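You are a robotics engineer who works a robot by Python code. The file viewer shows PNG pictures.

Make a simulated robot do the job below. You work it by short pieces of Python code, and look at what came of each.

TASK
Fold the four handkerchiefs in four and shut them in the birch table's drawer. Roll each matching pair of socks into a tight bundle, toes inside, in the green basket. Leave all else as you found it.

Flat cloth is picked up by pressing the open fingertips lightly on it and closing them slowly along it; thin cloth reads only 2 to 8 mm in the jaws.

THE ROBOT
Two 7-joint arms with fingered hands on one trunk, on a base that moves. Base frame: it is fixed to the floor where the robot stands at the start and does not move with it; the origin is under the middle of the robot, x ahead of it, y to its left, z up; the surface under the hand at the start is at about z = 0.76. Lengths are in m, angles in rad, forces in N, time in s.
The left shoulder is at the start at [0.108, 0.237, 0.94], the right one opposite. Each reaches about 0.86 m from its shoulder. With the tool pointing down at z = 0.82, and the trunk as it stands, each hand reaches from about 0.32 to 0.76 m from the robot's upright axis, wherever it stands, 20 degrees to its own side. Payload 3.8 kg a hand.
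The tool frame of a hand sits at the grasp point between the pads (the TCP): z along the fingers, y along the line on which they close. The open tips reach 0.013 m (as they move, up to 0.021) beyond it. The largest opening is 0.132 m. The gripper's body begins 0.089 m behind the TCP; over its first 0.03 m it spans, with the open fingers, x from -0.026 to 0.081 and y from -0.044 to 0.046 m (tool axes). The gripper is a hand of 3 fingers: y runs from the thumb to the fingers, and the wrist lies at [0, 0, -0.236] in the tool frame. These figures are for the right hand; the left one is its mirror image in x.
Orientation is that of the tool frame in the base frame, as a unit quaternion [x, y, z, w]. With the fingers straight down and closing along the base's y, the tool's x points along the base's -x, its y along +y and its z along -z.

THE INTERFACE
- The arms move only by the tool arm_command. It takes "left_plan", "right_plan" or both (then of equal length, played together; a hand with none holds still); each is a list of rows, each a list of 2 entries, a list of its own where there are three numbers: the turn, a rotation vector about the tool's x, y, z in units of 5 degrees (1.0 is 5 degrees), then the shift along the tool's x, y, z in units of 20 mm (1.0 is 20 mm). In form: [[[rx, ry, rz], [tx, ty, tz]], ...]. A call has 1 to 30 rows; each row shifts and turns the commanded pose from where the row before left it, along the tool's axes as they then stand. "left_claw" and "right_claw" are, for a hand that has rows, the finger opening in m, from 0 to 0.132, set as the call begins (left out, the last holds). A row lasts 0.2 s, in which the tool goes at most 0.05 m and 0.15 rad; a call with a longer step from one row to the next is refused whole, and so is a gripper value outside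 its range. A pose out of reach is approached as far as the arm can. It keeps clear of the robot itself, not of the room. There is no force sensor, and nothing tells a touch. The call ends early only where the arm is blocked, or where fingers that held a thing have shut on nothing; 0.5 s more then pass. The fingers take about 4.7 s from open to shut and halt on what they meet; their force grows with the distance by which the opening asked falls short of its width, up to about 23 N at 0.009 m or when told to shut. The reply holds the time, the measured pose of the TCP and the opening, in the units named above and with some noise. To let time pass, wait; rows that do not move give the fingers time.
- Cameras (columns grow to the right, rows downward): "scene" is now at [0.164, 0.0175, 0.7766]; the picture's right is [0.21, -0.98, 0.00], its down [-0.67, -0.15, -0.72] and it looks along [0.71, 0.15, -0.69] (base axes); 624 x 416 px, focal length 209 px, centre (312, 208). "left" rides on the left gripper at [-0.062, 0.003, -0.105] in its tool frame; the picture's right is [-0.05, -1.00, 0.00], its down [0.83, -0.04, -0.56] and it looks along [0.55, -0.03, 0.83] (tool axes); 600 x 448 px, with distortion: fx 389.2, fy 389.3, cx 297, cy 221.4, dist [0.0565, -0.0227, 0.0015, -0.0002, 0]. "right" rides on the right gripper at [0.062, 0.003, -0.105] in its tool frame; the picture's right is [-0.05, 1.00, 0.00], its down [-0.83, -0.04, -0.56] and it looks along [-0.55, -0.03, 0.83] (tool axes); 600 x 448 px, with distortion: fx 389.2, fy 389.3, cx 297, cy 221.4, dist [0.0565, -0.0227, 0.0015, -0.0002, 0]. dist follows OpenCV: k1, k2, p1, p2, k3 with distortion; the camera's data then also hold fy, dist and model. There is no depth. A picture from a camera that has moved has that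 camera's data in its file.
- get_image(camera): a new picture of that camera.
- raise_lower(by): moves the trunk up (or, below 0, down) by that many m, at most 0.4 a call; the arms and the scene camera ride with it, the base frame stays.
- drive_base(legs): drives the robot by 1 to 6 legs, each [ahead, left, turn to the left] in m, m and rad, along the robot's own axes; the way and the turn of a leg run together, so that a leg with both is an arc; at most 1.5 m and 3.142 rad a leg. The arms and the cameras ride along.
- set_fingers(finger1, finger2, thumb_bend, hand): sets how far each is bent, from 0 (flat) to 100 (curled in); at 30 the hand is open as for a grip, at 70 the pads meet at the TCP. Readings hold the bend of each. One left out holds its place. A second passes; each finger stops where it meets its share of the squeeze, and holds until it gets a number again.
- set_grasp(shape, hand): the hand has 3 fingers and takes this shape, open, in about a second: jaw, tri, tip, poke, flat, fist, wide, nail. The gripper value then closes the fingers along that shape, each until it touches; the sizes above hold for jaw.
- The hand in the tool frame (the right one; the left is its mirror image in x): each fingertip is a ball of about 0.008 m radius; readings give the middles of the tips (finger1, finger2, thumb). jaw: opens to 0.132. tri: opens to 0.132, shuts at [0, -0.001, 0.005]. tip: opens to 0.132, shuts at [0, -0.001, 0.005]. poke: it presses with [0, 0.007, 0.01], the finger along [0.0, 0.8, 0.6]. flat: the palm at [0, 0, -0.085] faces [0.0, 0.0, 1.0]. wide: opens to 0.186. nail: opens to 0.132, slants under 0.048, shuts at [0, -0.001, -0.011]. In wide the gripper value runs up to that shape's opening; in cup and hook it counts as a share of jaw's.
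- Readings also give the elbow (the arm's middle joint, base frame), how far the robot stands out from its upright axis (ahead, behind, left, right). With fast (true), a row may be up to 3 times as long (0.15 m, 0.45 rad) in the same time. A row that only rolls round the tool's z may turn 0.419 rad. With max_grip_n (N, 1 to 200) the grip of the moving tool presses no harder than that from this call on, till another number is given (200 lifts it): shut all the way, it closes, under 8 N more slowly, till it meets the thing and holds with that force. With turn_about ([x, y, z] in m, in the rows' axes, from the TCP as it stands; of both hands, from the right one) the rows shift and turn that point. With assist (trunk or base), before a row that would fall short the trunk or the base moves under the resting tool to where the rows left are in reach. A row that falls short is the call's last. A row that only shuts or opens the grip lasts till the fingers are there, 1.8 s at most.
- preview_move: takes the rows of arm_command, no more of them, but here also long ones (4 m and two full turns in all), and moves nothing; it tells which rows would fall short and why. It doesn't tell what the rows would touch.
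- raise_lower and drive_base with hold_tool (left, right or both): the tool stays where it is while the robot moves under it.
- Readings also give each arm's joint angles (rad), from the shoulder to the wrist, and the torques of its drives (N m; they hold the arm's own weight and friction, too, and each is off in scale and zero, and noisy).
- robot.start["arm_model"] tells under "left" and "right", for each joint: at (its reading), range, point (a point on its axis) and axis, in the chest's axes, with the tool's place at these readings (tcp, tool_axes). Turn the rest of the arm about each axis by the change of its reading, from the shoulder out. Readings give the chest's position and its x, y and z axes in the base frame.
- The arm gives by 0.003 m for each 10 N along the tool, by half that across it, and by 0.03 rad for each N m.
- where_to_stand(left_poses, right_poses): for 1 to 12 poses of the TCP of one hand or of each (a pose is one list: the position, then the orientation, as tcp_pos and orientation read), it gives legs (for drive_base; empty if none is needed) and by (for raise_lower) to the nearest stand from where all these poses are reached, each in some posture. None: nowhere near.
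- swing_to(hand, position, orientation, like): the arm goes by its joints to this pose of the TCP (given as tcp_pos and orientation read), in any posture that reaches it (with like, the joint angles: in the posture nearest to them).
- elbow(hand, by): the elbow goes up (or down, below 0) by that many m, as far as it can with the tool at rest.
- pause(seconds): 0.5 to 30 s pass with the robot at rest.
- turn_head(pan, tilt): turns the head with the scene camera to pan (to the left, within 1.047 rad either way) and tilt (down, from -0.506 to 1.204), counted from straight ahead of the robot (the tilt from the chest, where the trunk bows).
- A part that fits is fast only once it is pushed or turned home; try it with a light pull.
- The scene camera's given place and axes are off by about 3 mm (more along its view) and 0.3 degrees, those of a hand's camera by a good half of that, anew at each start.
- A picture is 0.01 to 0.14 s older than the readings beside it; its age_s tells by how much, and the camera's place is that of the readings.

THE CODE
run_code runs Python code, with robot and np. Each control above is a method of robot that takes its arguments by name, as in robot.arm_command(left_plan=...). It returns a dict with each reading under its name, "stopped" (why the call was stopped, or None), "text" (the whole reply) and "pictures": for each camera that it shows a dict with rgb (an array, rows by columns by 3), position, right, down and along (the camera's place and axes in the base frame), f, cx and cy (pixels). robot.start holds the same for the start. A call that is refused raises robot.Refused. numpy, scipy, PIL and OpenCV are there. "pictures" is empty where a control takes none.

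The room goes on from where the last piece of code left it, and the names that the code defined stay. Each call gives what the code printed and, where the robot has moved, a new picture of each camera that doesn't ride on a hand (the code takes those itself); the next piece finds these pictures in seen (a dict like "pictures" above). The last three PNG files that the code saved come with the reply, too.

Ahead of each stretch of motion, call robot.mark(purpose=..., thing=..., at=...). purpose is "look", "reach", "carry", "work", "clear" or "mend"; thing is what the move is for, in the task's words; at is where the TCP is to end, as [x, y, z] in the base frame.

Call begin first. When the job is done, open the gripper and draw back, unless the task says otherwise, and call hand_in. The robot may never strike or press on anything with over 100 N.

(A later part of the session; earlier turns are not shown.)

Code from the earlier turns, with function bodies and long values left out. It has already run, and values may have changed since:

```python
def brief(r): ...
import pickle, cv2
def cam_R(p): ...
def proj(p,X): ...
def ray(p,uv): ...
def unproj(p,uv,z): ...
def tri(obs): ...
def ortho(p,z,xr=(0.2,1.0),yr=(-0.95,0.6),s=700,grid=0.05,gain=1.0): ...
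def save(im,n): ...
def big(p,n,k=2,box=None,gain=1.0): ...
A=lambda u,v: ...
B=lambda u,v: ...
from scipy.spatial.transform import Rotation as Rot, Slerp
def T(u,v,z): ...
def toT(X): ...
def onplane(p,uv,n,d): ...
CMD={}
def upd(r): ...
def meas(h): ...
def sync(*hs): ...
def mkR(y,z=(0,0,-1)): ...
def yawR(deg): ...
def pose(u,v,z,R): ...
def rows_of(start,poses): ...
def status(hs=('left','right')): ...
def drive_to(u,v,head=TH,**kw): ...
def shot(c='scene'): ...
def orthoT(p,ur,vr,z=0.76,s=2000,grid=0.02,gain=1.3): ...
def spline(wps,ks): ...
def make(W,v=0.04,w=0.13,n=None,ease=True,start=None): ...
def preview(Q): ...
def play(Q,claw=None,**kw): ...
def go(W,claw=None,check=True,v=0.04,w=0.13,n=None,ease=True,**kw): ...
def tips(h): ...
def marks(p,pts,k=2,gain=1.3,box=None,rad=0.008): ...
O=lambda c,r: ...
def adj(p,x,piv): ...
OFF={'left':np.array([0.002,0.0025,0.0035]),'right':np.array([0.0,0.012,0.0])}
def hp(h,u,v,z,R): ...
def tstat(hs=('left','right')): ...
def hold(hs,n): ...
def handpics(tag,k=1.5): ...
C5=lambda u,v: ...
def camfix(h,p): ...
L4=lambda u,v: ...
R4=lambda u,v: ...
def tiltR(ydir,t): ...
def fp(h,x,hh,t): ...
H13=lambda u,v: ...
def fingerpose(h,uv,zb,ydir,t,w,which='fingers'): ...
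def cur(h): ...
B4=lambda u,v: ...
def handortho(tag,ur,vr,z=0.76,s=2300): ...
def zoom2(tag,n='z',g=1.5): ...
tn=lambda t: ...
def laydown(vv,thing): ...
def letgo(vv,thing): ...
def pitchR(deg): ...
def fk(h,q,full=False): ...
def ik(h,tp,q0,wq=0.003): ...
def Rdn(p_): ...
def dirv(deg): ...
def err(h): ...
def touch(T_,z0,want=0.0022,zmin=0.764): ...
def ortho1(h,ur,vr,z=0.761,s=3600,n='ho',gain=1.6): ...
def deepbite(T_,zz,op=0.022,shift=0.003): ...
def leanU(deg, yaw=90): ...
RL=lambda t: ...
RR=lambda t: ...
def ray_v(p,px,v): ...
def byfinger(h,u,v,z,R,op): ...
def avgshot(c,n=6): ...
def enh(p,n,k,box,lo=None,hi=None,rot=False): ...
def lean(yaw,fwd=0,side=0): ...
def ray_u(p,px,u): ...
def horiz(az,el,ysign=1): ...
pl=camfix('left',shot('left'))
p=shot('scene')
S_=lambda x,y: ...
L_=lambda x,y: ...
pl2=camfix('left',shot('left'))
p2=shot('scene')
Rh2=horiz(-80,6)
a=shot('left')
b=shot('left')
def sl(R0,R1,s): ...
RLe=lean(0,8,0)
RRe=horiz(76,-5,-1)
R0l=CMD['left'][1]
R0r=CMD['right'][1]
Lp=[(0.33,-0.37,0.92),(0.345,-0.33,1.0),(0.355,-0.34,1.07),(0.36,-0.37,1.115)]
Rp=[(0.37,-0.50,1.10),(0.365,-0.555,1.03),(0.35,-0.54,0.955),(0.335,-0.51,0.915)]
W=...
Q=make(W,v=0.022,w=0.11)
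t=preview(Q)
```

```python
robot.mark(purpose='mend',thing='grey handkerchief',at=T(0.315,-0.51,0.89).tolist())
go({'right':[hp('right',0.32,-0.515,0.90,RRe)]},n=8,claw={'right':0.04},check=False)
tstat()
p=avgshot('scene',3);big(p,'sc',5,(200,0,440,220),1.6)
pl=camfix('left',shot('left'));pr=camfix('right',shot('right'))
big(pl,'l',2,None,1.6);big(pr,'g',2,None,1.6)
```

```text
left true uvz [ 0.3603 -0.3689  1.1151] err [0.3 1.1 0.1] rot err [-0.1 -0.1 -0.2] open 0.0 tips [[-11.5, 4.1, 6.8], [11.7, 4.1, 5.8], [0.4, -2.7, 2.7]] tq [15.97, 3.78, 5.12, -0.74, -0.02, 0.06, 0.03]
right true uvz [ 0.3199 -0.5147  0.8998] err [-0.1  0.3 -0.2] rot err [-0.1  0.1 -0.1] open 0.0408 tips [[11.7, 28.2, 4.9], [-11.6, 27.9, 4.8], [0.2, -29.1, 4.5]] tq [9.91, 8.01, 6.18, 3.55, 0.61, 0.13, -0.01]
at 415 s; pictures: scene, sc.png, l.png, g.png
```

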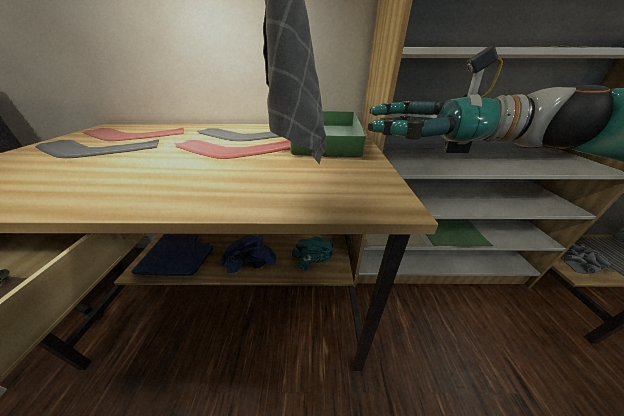

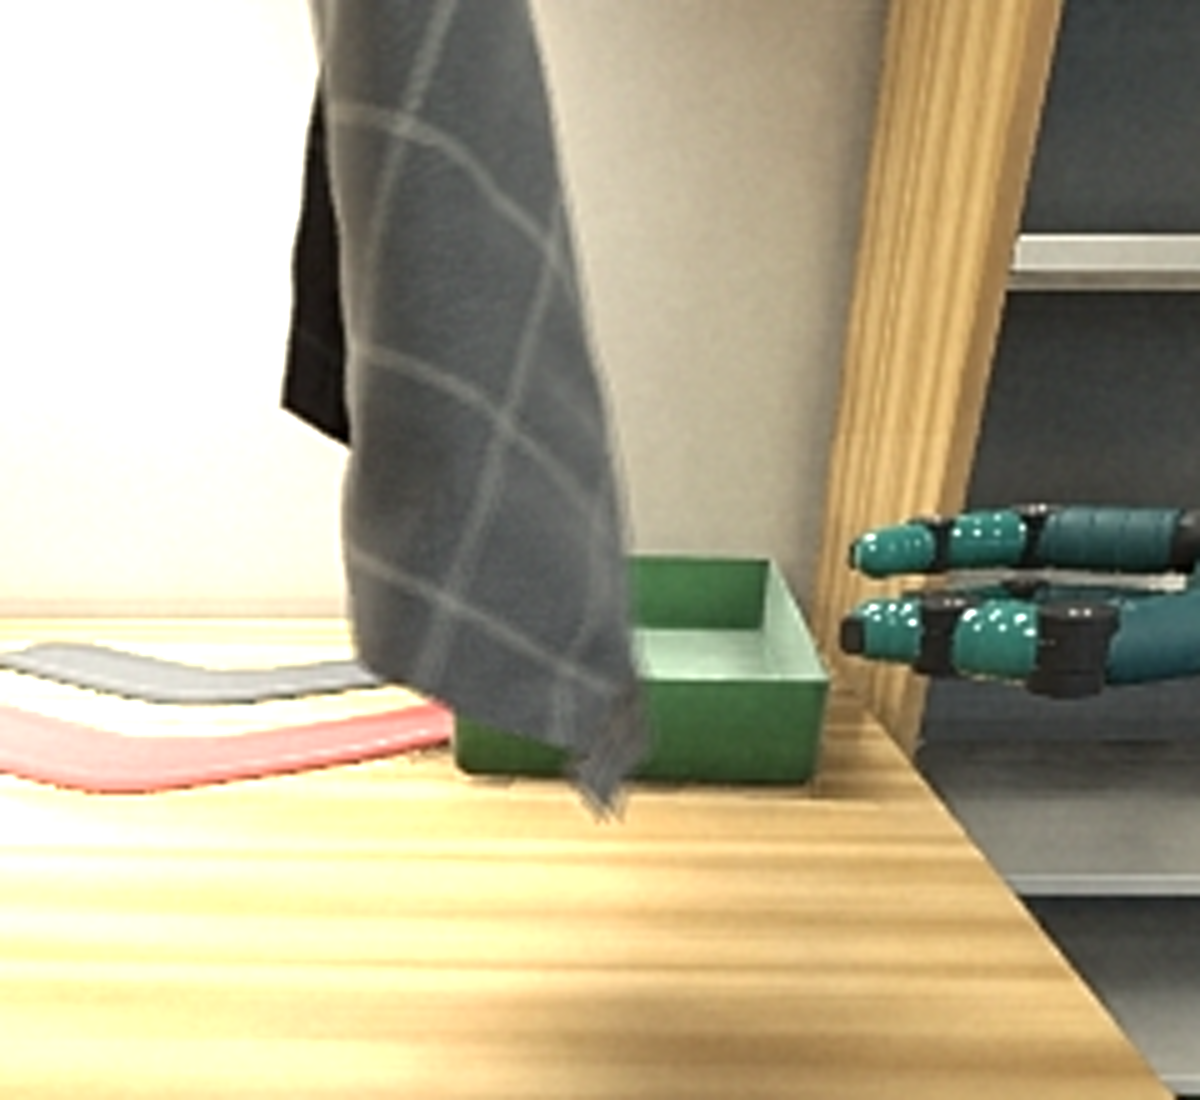

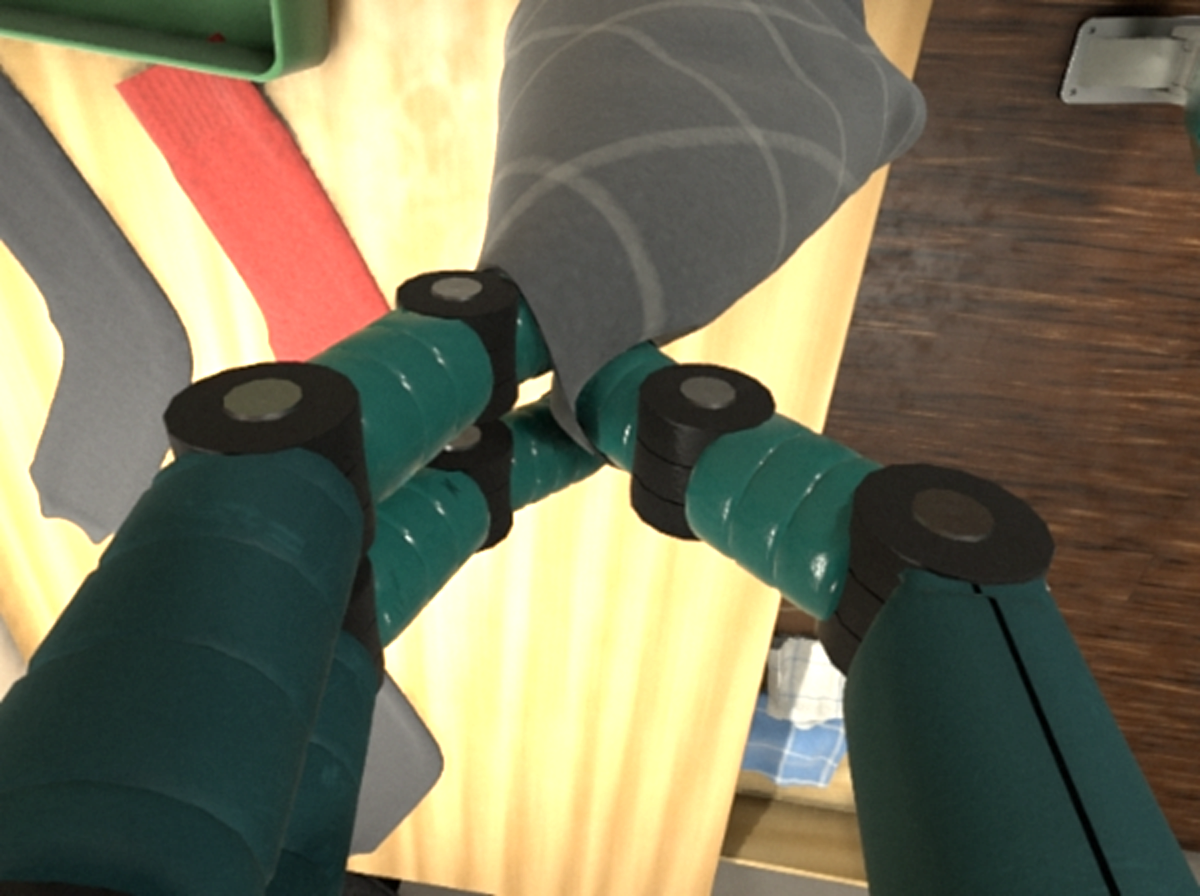

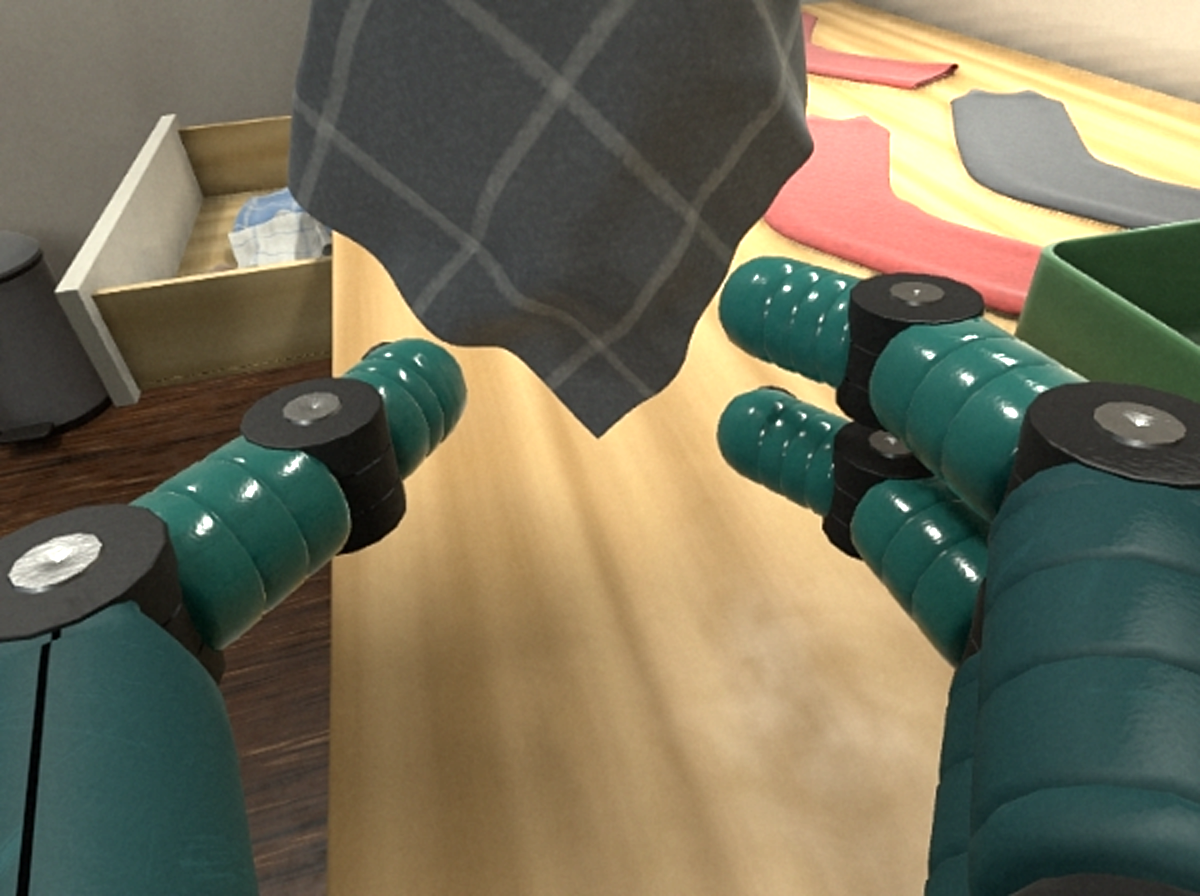

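```python
g=toT(tips('left').mean(0))+OFF['left']
for u in np.arange(0.34,0.48,0.02):
    X=ray_u(p,np.array([256.2,81.2]),u);print(X.round(3),round(np.linalg.norm(X-g),3))
W={'left':[hp('left',0.365,-0.365,1.115,lean(-60,6,0)),hp('left',0.372,-0.362,1.115,lean(-125,4,0)),hp('left',0.38,-0.36,1.115,lean(-188,2,0))]}
Q=make(W,v=0.03,w=0.145);print(len(Q['left']));t=preview(Q);print(t)
if 'every row is in reach' in t:
    robot.mark(purpose='mend',thing='grey handkerchief',at=T(0.38,-0.36,1.115).tolist())
    play(Q);tstat()
    p=shot('scene');big(p,'sc',5,(200,0,440,220),1.6)
    pr=camfix('right',shot('right'));big(pr,'g',2,None,1.6)
```

```text
[ 0.34  -0.334  0.955] 0.161
[ 0.36  -0.329  0.953] 0.162
[ 0.38  -0.324  0.952] 0.165
[ 0.4   -0.32   0.951] 0.171
[ 0.42  -0.315  0.95 ] 0.178
[ 0.44  -0.31   0.949] 0.188
[ 0.46  -0.305  0.948] 0.2
25
every row is in reach
left fingertips at the last pose, as now bent (base frame): [[0.313, -0.406, 1.105], [0.306, -0.429, 1.105], [0.316, -0.42, 1.109]]
left true uvz [ 0.3805 -0.3592  1.1147] err [ 0.5  0.8 -0.3] rot err [0.2 0.2 0.2] open 0.0 tips [[-11.6, 1.5, 6.4], [11.7, 4.1, 5.8], [0.0, -1.3, 2.9]] tq [17.28, 3.82, 4.63, 0.2, 0.05, 0.2, 0.04]
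right true uvz [ 0.3201 -0.5148  0.8996] err [ 0.1  0.2 -0.4] rot err [-0.1  0.1 -0.1] open 0.0408 tips [[11.7, 28.2, 4.9], [-11.6, 27.9, 4.8], [0.2, -29.1, 4.5]] tq [9.61, 7.84, 6.31, 3.39, 0.62, 0.07, 0.01]
at 424 s; pictures: scene, sc.png, g.png
```

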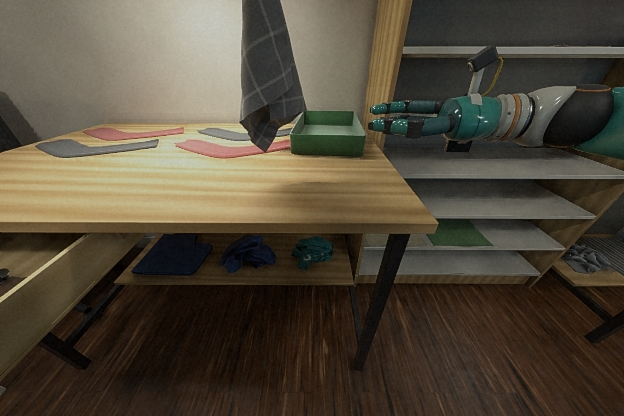

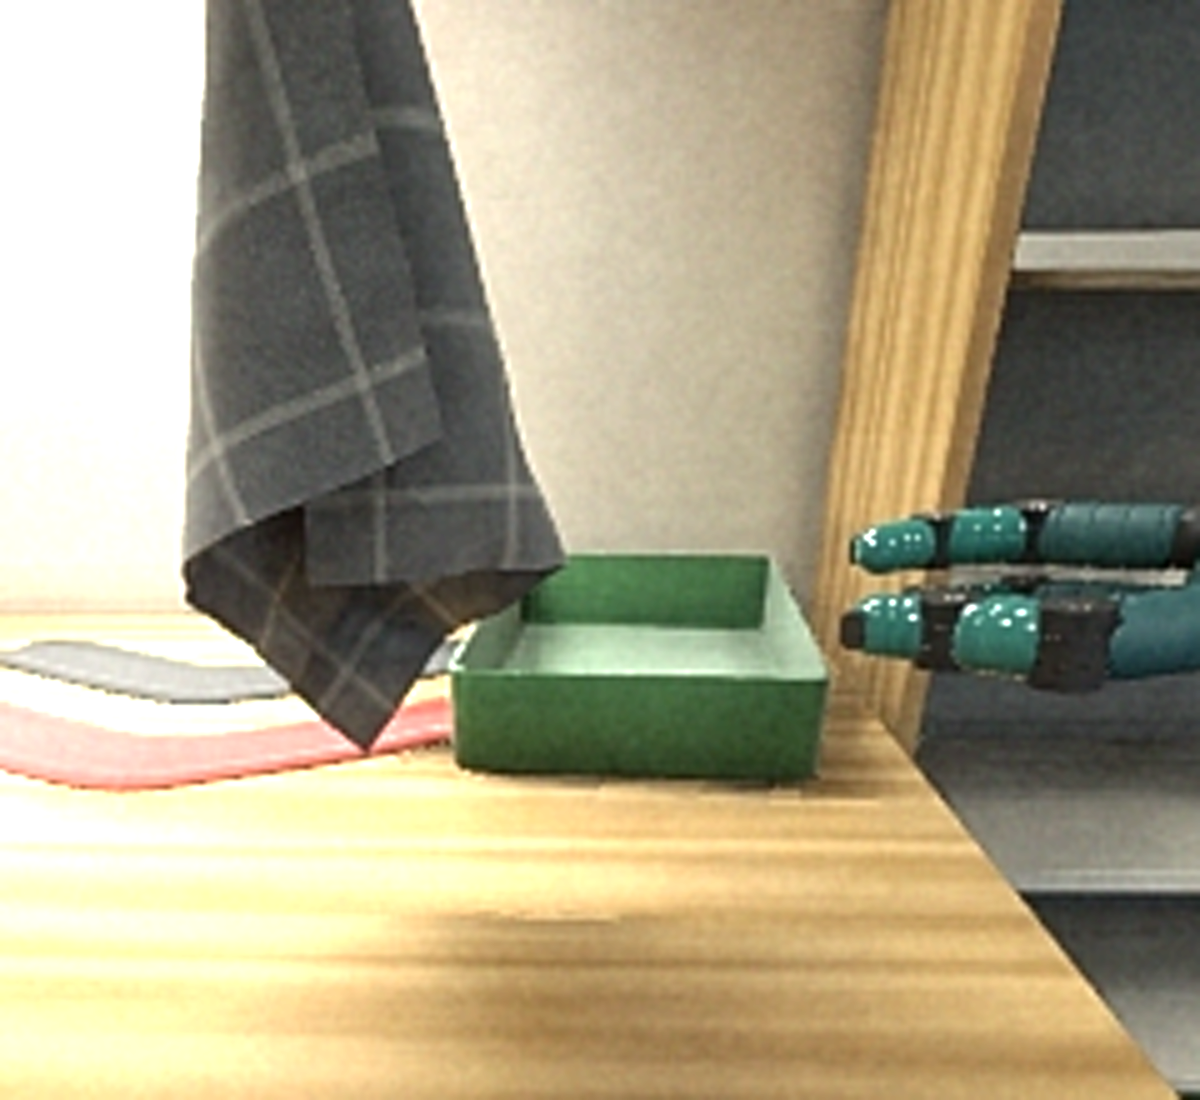

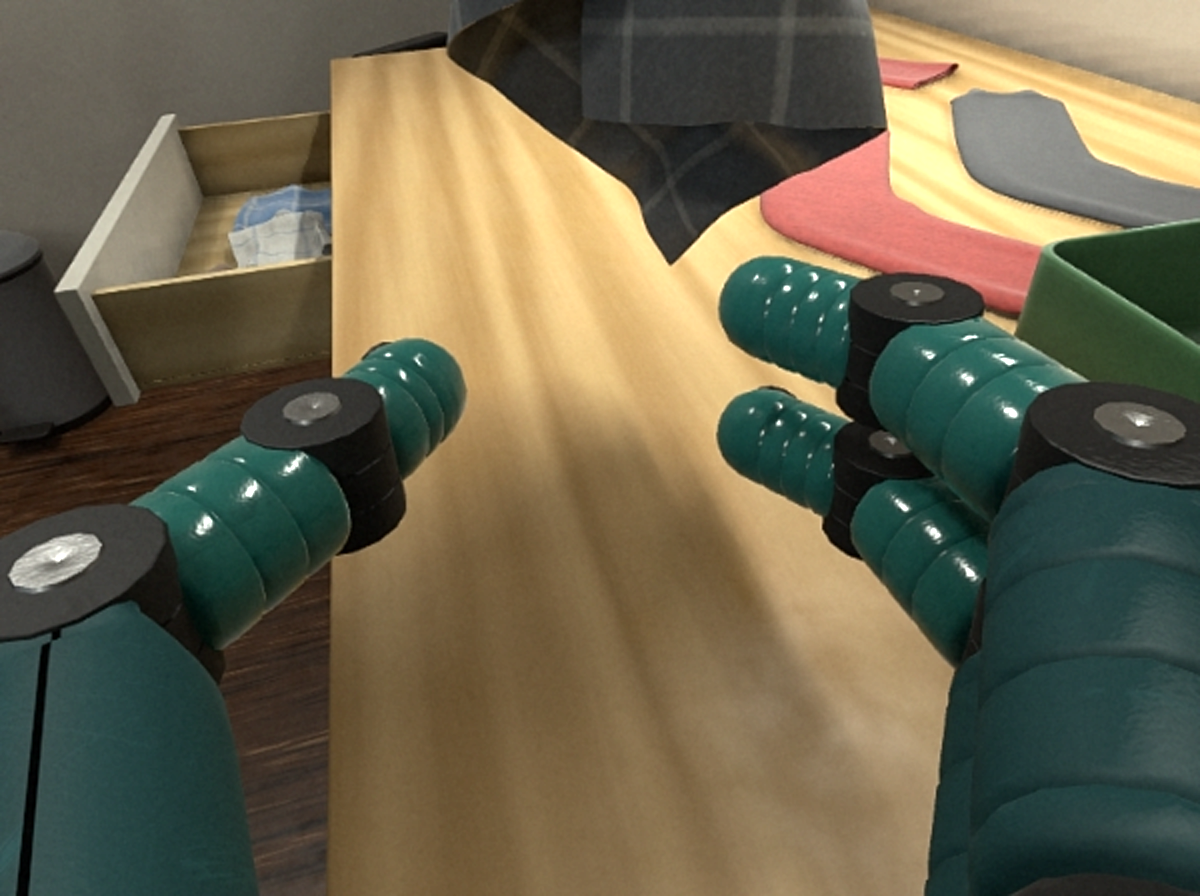

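```python
S_=lambda x,y:np.array([200+x/5-0.4,y/5-0.4])
obj=np.array([[0,0,0],[0,0.025,0],[0.025,0.025,0],[0.025,0,0],[0,0.075,0],[0.025,0.075,0]],float)
img=np.array([S_(442,438),S_(426,352),S_(365,381),S_(388,463),S_(378,143),S_(297,176)])
from scipy.optimize import least_squares
def pnp(p,obj,img,X0,rv0):
    f=lambda x:(proj(p,np.array([T(*(x[:3]+Rot.from_rotvec(x[3:]).apply(o))) for o in obj]))-img).ravel()
    r=least_squares(f,np.r_[X0,rv0]);return r.x[:3],Rot.from_rotvec(r.x[3:]),np.abs(r.fun).max()
for az in(60,90,120,150):
    ex=np.r_[dirv(az),0];R0=Rot.from_matrix(np.array([ex,[0,0,1],np.cross(ex,[0,0,1])]).T)
    X,R_,e=pnp(p,obj,img,[0.32,-0.385,0.945],R0.as_rotvec());print(X.round(3),R_.apply([1,0,0]).round(2),R_.apply([0,1,0]).round(2),round(e,2))
R_2=lambda x,y:np.array([x/2-.25,y/2-.25])
for n,a,b in[('F',(310,585),(583,118)),('F25',(382,584),(627,122)),('tip',(368,751),(673,265)),('fold',(565,565),(886,128)),('lf',(186,585),(447,50))]:
    X,e=tri([(p,S_(*a)),(pr,R_2(*b))]);print(n,toT(X).round(4),e)
```

```text
[ 0.351 -0.382  0.943] [ 0.37  0.89 -0.26] [0.1  0.24 0.97] 1.56
[ 0.351 -0.382  0.943] [ 0.37  0.89 -0.26] [0.1  0.24 0.97] 1.56
[ 0.373 -0.379  0.943] [-0.6   0.74 -0.31] [-0.27  0.18  0.95] 0.88
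[ 0.373 -0.379  0.943] [-0.6   0.74 -0.31] [-0.27  0.18  0.95] 0.88
F [ 0.3628 -0.331   0.8937] [array([1.1, 3.4]), array([-0. , -8.8])]
F25 [ 0.3722 -0.3539  0.8947] [array([0.5, 1.8]), array([ 0.1, -5.1])]
tip [ 0.3946 -0.3375  0.8295] [array([0. , 0.1]), array([-0. , -0.2])]
fold [ 0.4271 -0.4172  0.8972] [array([-0.3, -1.5]), array([-1.1,  5.4])]
lf [ 0.321  -0.301   0.9074] [array([-0.1, -0.2]), array([-0.1,  0.4])]
at 424 s; pictures: none, as the robot has not moved
```

```python
g=toT(tips('left').mean(0))+OFF['left'];E=np.array([0.371,-0.380,0.943])
gn=np.array([0.345,-0.345,1.115]);dy=-22
off=Rot.from_rotvec([0,0,np.radians(dy)]).apply(E-g);En=gn+[0,0,-0.005]+off;print(En)
Rg=horiz(104,-8,-1);zg=toT(Rg.apply([0,0,1]))
pre=En-0.05*zg+[-0.005,0,0.012]
W={'left':[hp('left',*gn,lean(-188+dy,2,0))],'right':[hp('right',*pre,Rg)]}
Q=make(W,v=0.02,w=0.08);print(len(Q['left']));t=preview(Q);print(t)
if 'every row is in reach' in t:
    robot.mark(purpose='mend',thing='grey handkerchief',at=T(*pre).tolist())
    play(Q,claw={'right':0.03});tstat()
    p=shot('scene');big(p,'sc',5,(200,0,440,220),1.6)
    pr=camfix('right',shot('right'));big(pr,'g',2,None,2.0)
```

```text
[ 0.32945306 -0.36135894  0.94338469]
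9
every row is in reach
left fingertips at the last pose, as now bent (base frame): [[0.288, -0.388, 1.106], [0.271, -0.405, 1.105], [0.283, -0.399, 1.109]]
right fingertips at the last pose, as now bent (base frame): [[0.29, -0.462, 0.973], [0.29, -0.465, 0.949], [0.233, -0.469, 0.961]]
left true uvz [ 0.3455 -0.3438  1.1149] err [ 0.5  1.2 -0.1] rot err [ 0.1  0.3 -0.1] open 0.0 tips [[-11.6, 1.5, 6.4], [11.7, 4.1, 5.8], [0.0, -1.3, 2.9]] tq [15.76, 3.16, 4.98, -0.56, 0.03, -0.02, 0.01]
right true uvz [ 0.3363 -0.4091  0.9623] err [-0.1  0.3 -0. ] rot err [ 0.2 -0.   0.1] open 0.03 tips [[12.1, 23.0, 6.4], [-12.4, 23.1, 5.0], [-0.5, -24.1, 3.5]] tq [14.69, 6.36, 5.35, 3.07, 0.72, 0.17, -0.01]
at 430 s; pictures: scene, sc.png, g.png
```

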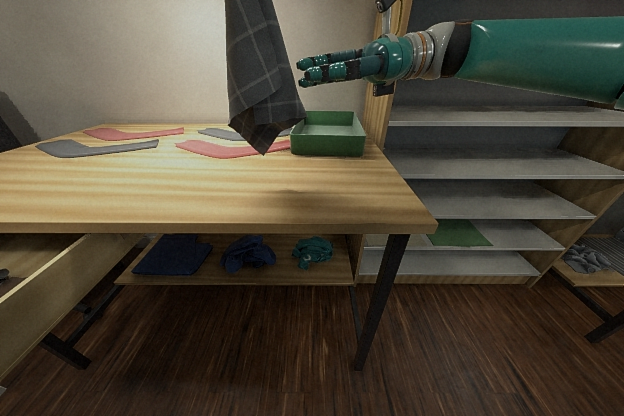

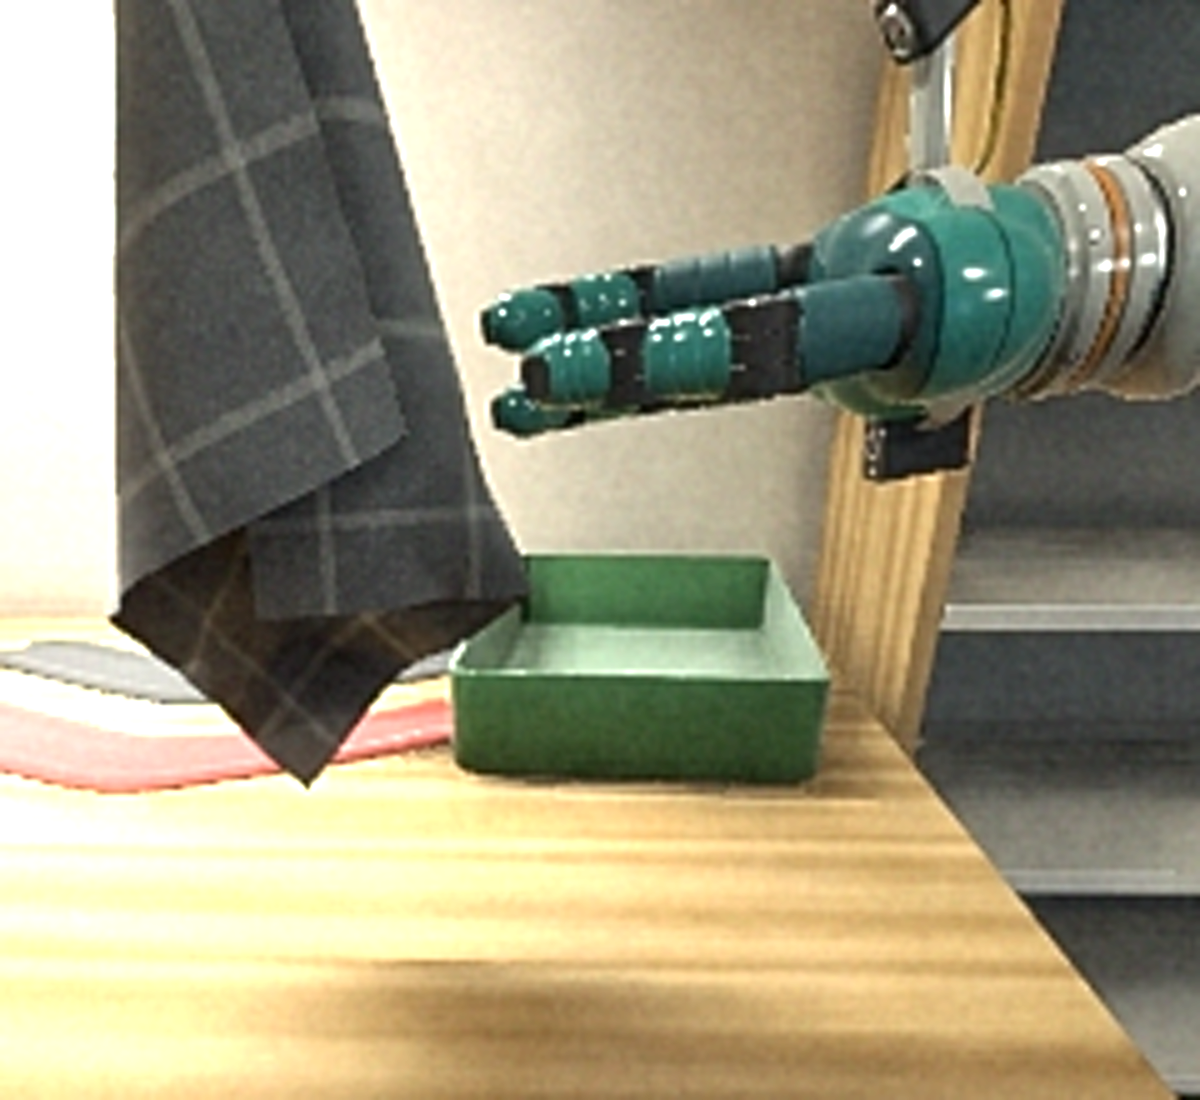

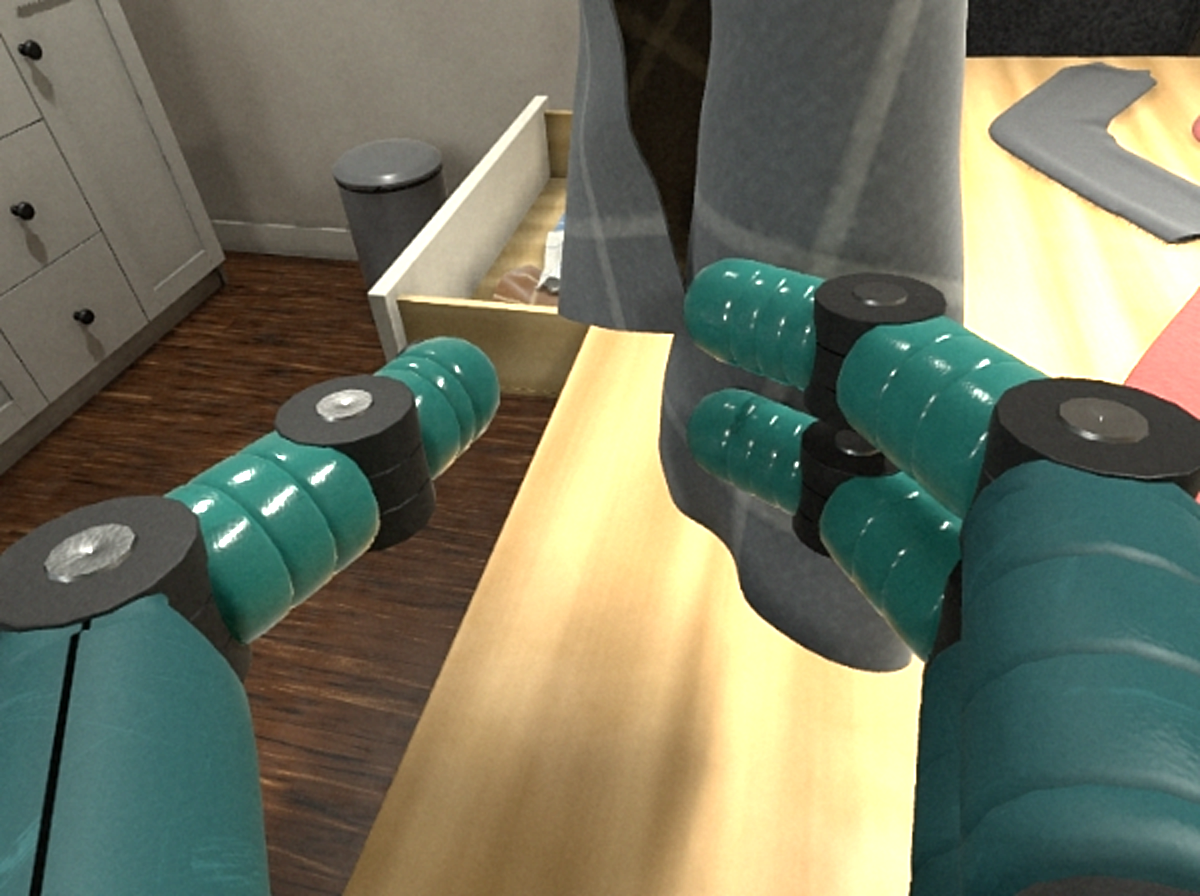

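```python
pr=camfix('right',avgshot('right',4));p=avgshot('scene',4)
enh(pr,'g',6,(260,0,420,200),10,90);enh(p,'sc',9,(215,0,315,130),10,110)
S_=lambda x,y:np.array([200+x/5-0.4,y/5-0.4])
for n,a,b in[('E',(407,433),(692,336)),('h25',(381,345),(668,222)),('x25',(320,381),(600,222)),('b25',(353,467),(625,330)),('h75',(316,123),(617,20))]:
    X,e=tri([(p,S_(*a)),(pr,R_2(*b))]);print(n,toT(X).round(4),e)
print(toT(tips('right'))+OFF['right'])
```

```text
E [ 0.3458 -0.3692  0.9475] [array([-0.3, -0.4]), array([-0.2,  1.7])]
h25 [ 0.3399 -0.3645  0.9699] [array([-0.2, -0.3]), array([-0.1,  1.1])]
x25 [ 0.3226 -0.3492  0.9615] [array([-0.1, -0.2]), array([-0. ,  0.6])]
b25 [ 0.3288 -0.3552  0.9391] [array([0.1, 0.2]), array([ 0. , -0.6])]
h75 [ 0.3284 -0.3561  1.0098] [array([2. , 7.3]), array([ -3.1, -25.4])]
[[ 0.35666064 -0.39568621  0.97334729]
 [ 0.35789233 -0.40033411  0.94928279]
 [ 0.3121022  -0.41169838  0.96135829]]
at 433 s; pictures: g.png, sc.png
```

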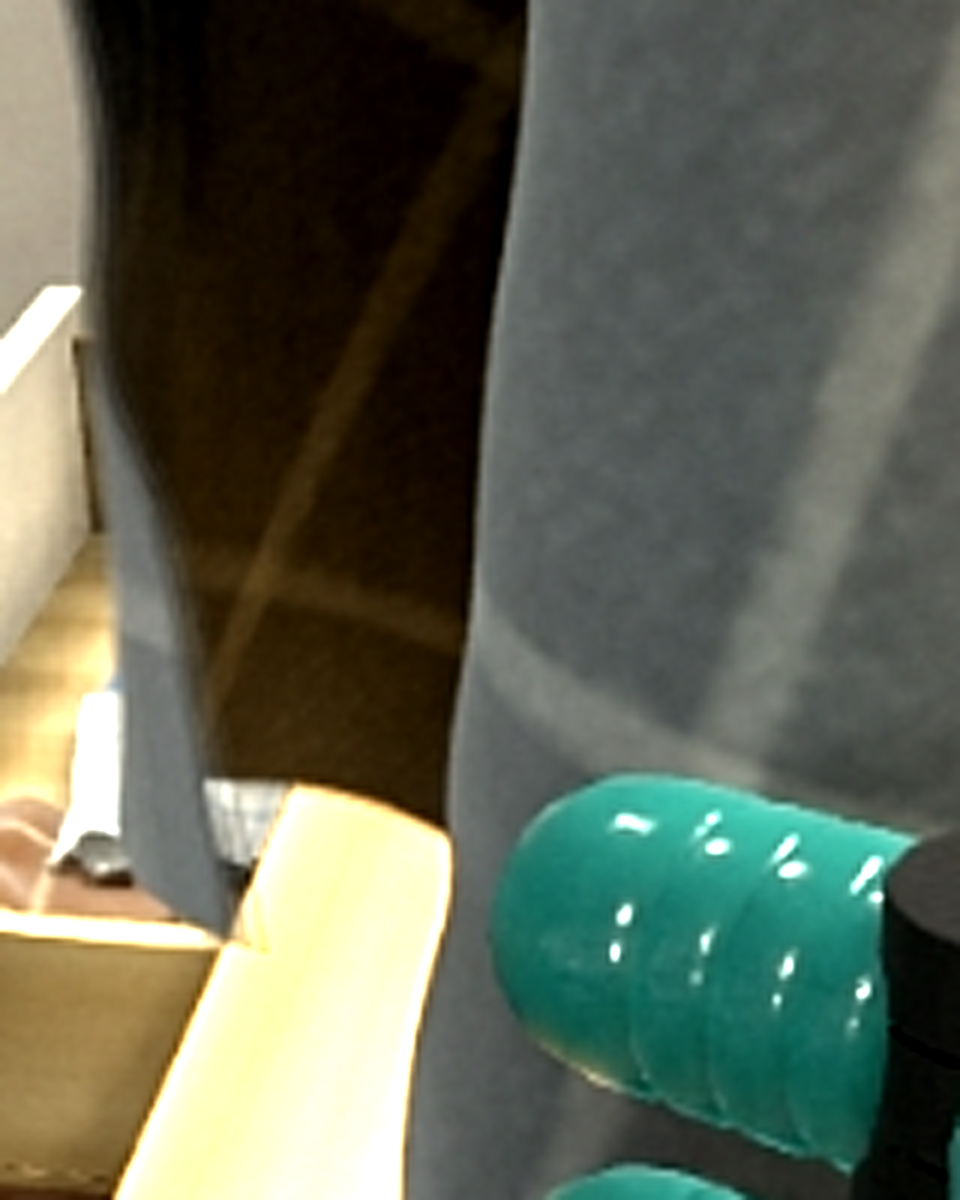

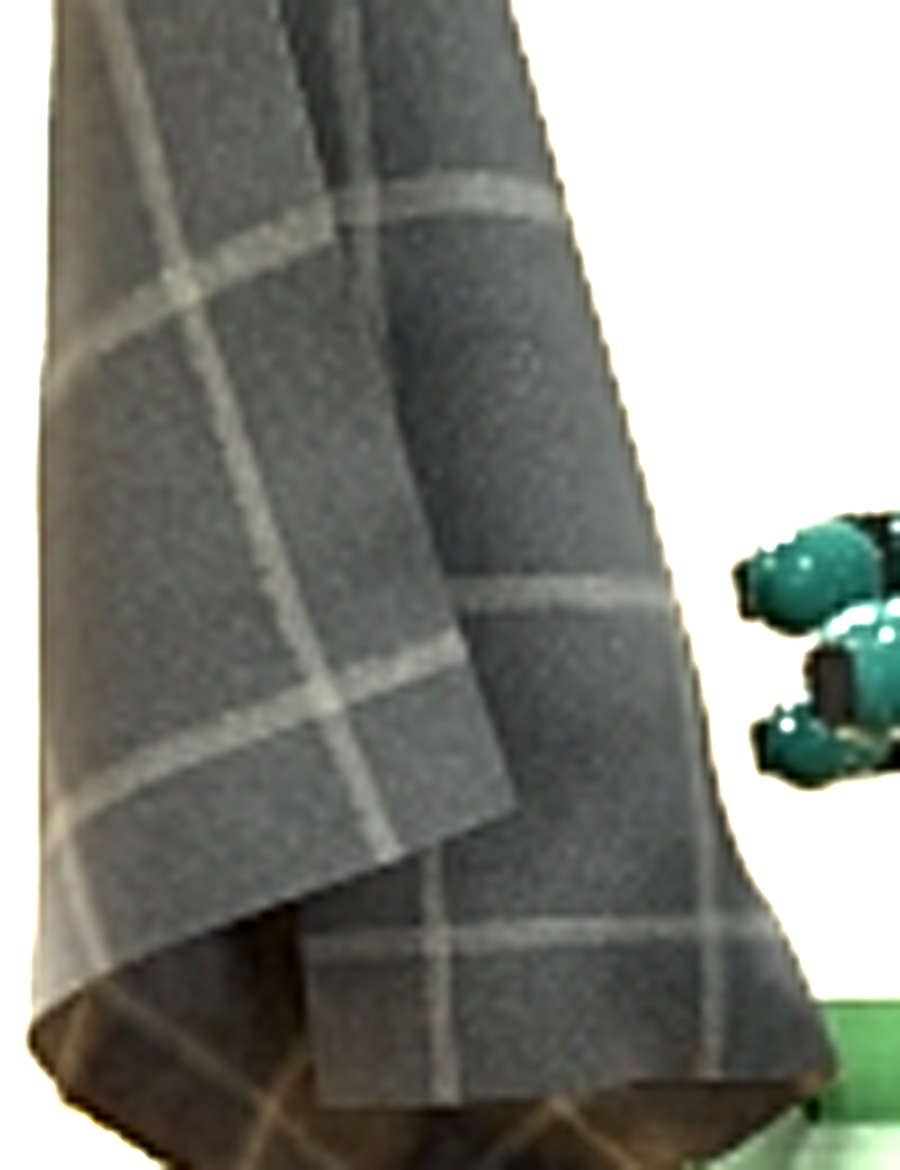

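```python
S_=lambda x,y:np.array([215+x/9-0.44,y/9-0.44]);R_2=lambda x,y:np.array([260+x/6-.42,y/6-.42])
o={}
for n,a,b in[('E',(515,803),(228,942)),('h25',(462,645),(195,655)),('x25',(325,695),(120,645))]:
    X,e=tri([(p,S_(*a)),(pr,R_2(*b))]);o[n]=toT(X);print(n,o[n].round(4),e)
tc=o['E']+0.85*(o['x25']-o['E']);print('tips target',tc)
Rg=horiz(104,-14,-1);zg=toT(Rg.apply([0,0,1]));yg=toT(Rg.apply([0,1,0]))
tgt=tc-0.005*zg-0.004*yg;print(tgt)
robot.mark(purpose='mend',thing='grey handkerchief',at=T(*tgt).tolist())
go({'right':[hp('right',*(tgt-0.03*zg),Rg),hp('right',*tgt,Rg)]},v=0.014,claw={'right':0.024},check=False)
a=shot('right');big(a,'g',2,None,2.0);big(shot('scene'),'sc',5,(200,0,440,220),1.6)
```

```text
E [ 0.3232 -0.3591  0.9452] [array([0. , 0.1]), array([-0. , -0.3])]
h25 [ 0.3206 -0.354   0.9659] [array([0.4, 0.7]), array([-0.1, -2.3])]
x25 [ 0.3094 -0.3353  0.9586] [array([1. , 1.8]), array([-0.2, -5.2])]
tips target [ 0.31142258 -0.33887748  0.95659227]
[ 0.30871507 -0.34455253  0.95780188]
at 436 s; pictures: scene, g.png, sc.png
```

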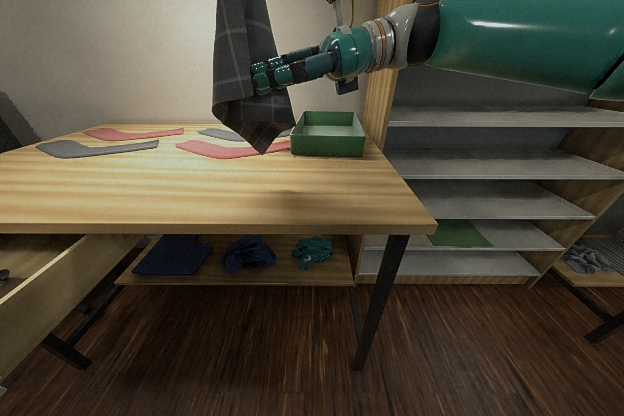

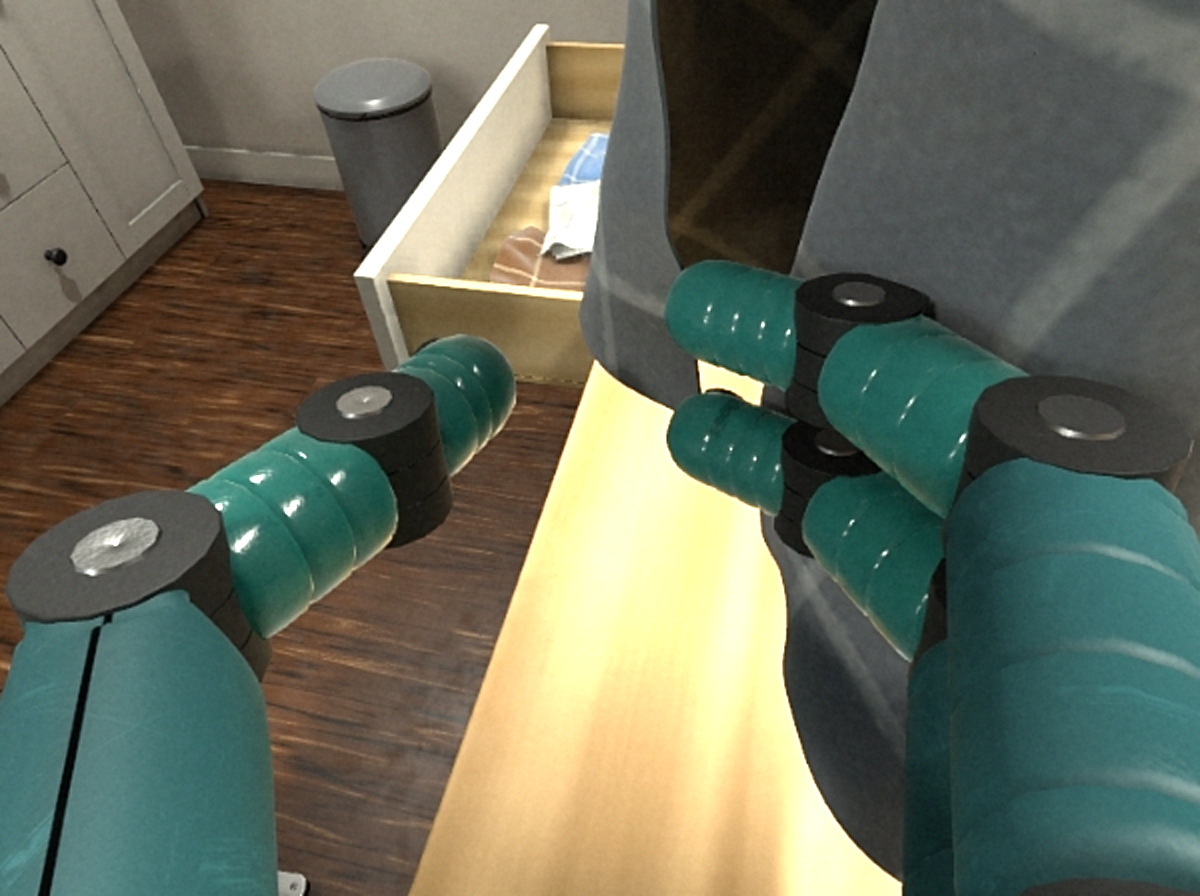

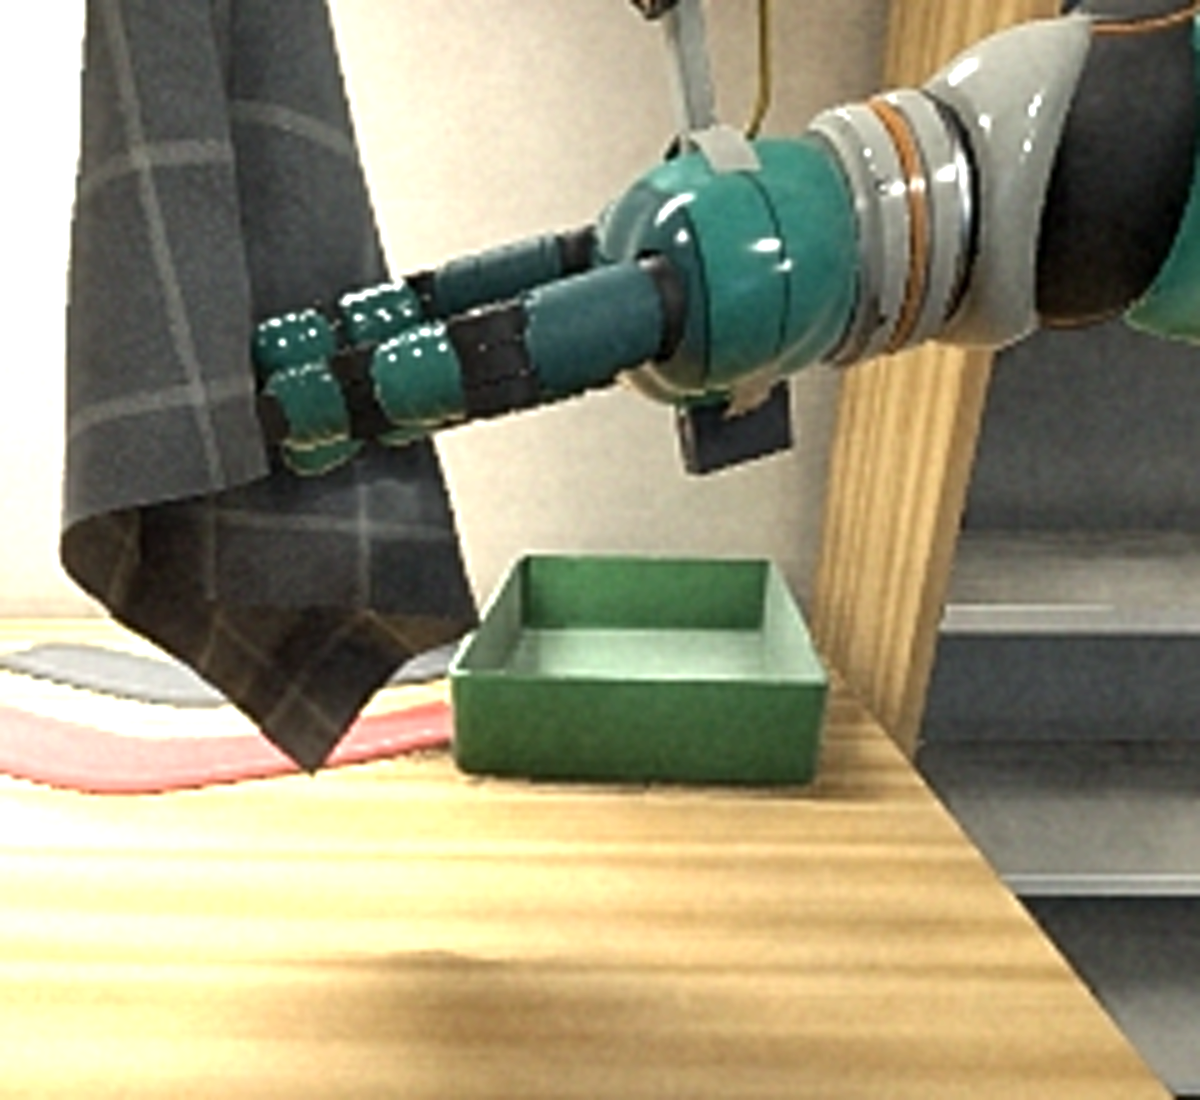

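```python
Rg2=horiz(96,-12,-1);zg=toT(Rg2.apply([0,0,1]));yg=toT(Rg2.apply([0,1,0]))
c=cur('right')
go({'right':[hp('right',*(c-0.012*zg+0.003*yg),sl(Rg,Rg2,0.4)),hp('right',*(c-0.012*zg+0.016*yg),Rg2)]},n=5,claw={'right':0.03},check=False)
pr=camfix('right',shot('right'));big(pr,'g',2,None,2.0);p=shot('scene');big(p,'sc',5,(200,0,440,220),1.6);tstat()
```

```text
left true uvz [ 0.3455 -0.344   1.1148] err [ 0.5  1.  -0.2] rot err [ 0.1  0.3 -0.3] open 0.0 tips [[-11.6, 1.5, 6.4], [11.7, 4.1, 5.8], [0.0, -1.3, 2.9]] tq [16.03, 3.51, 5.08, -0.3, 0.05, -0.01, 0.03]
right true uvz [ 0.326  -0.3544  0.959 ] err [ 0.1  0.1 -1.3] rot err [ 0.2 -0.4  0.1] open 0.0308 tips [[12.0, 22.9, 4.3], [-11.2, 23.2, 5.3], [0.5, -24.1, 4.0]] tq [14.73, 4.36, 6.13, 2.76, 0.63, 0.34, 0.08]
at 438 s; pictures: scene, g.png, sc.png
```

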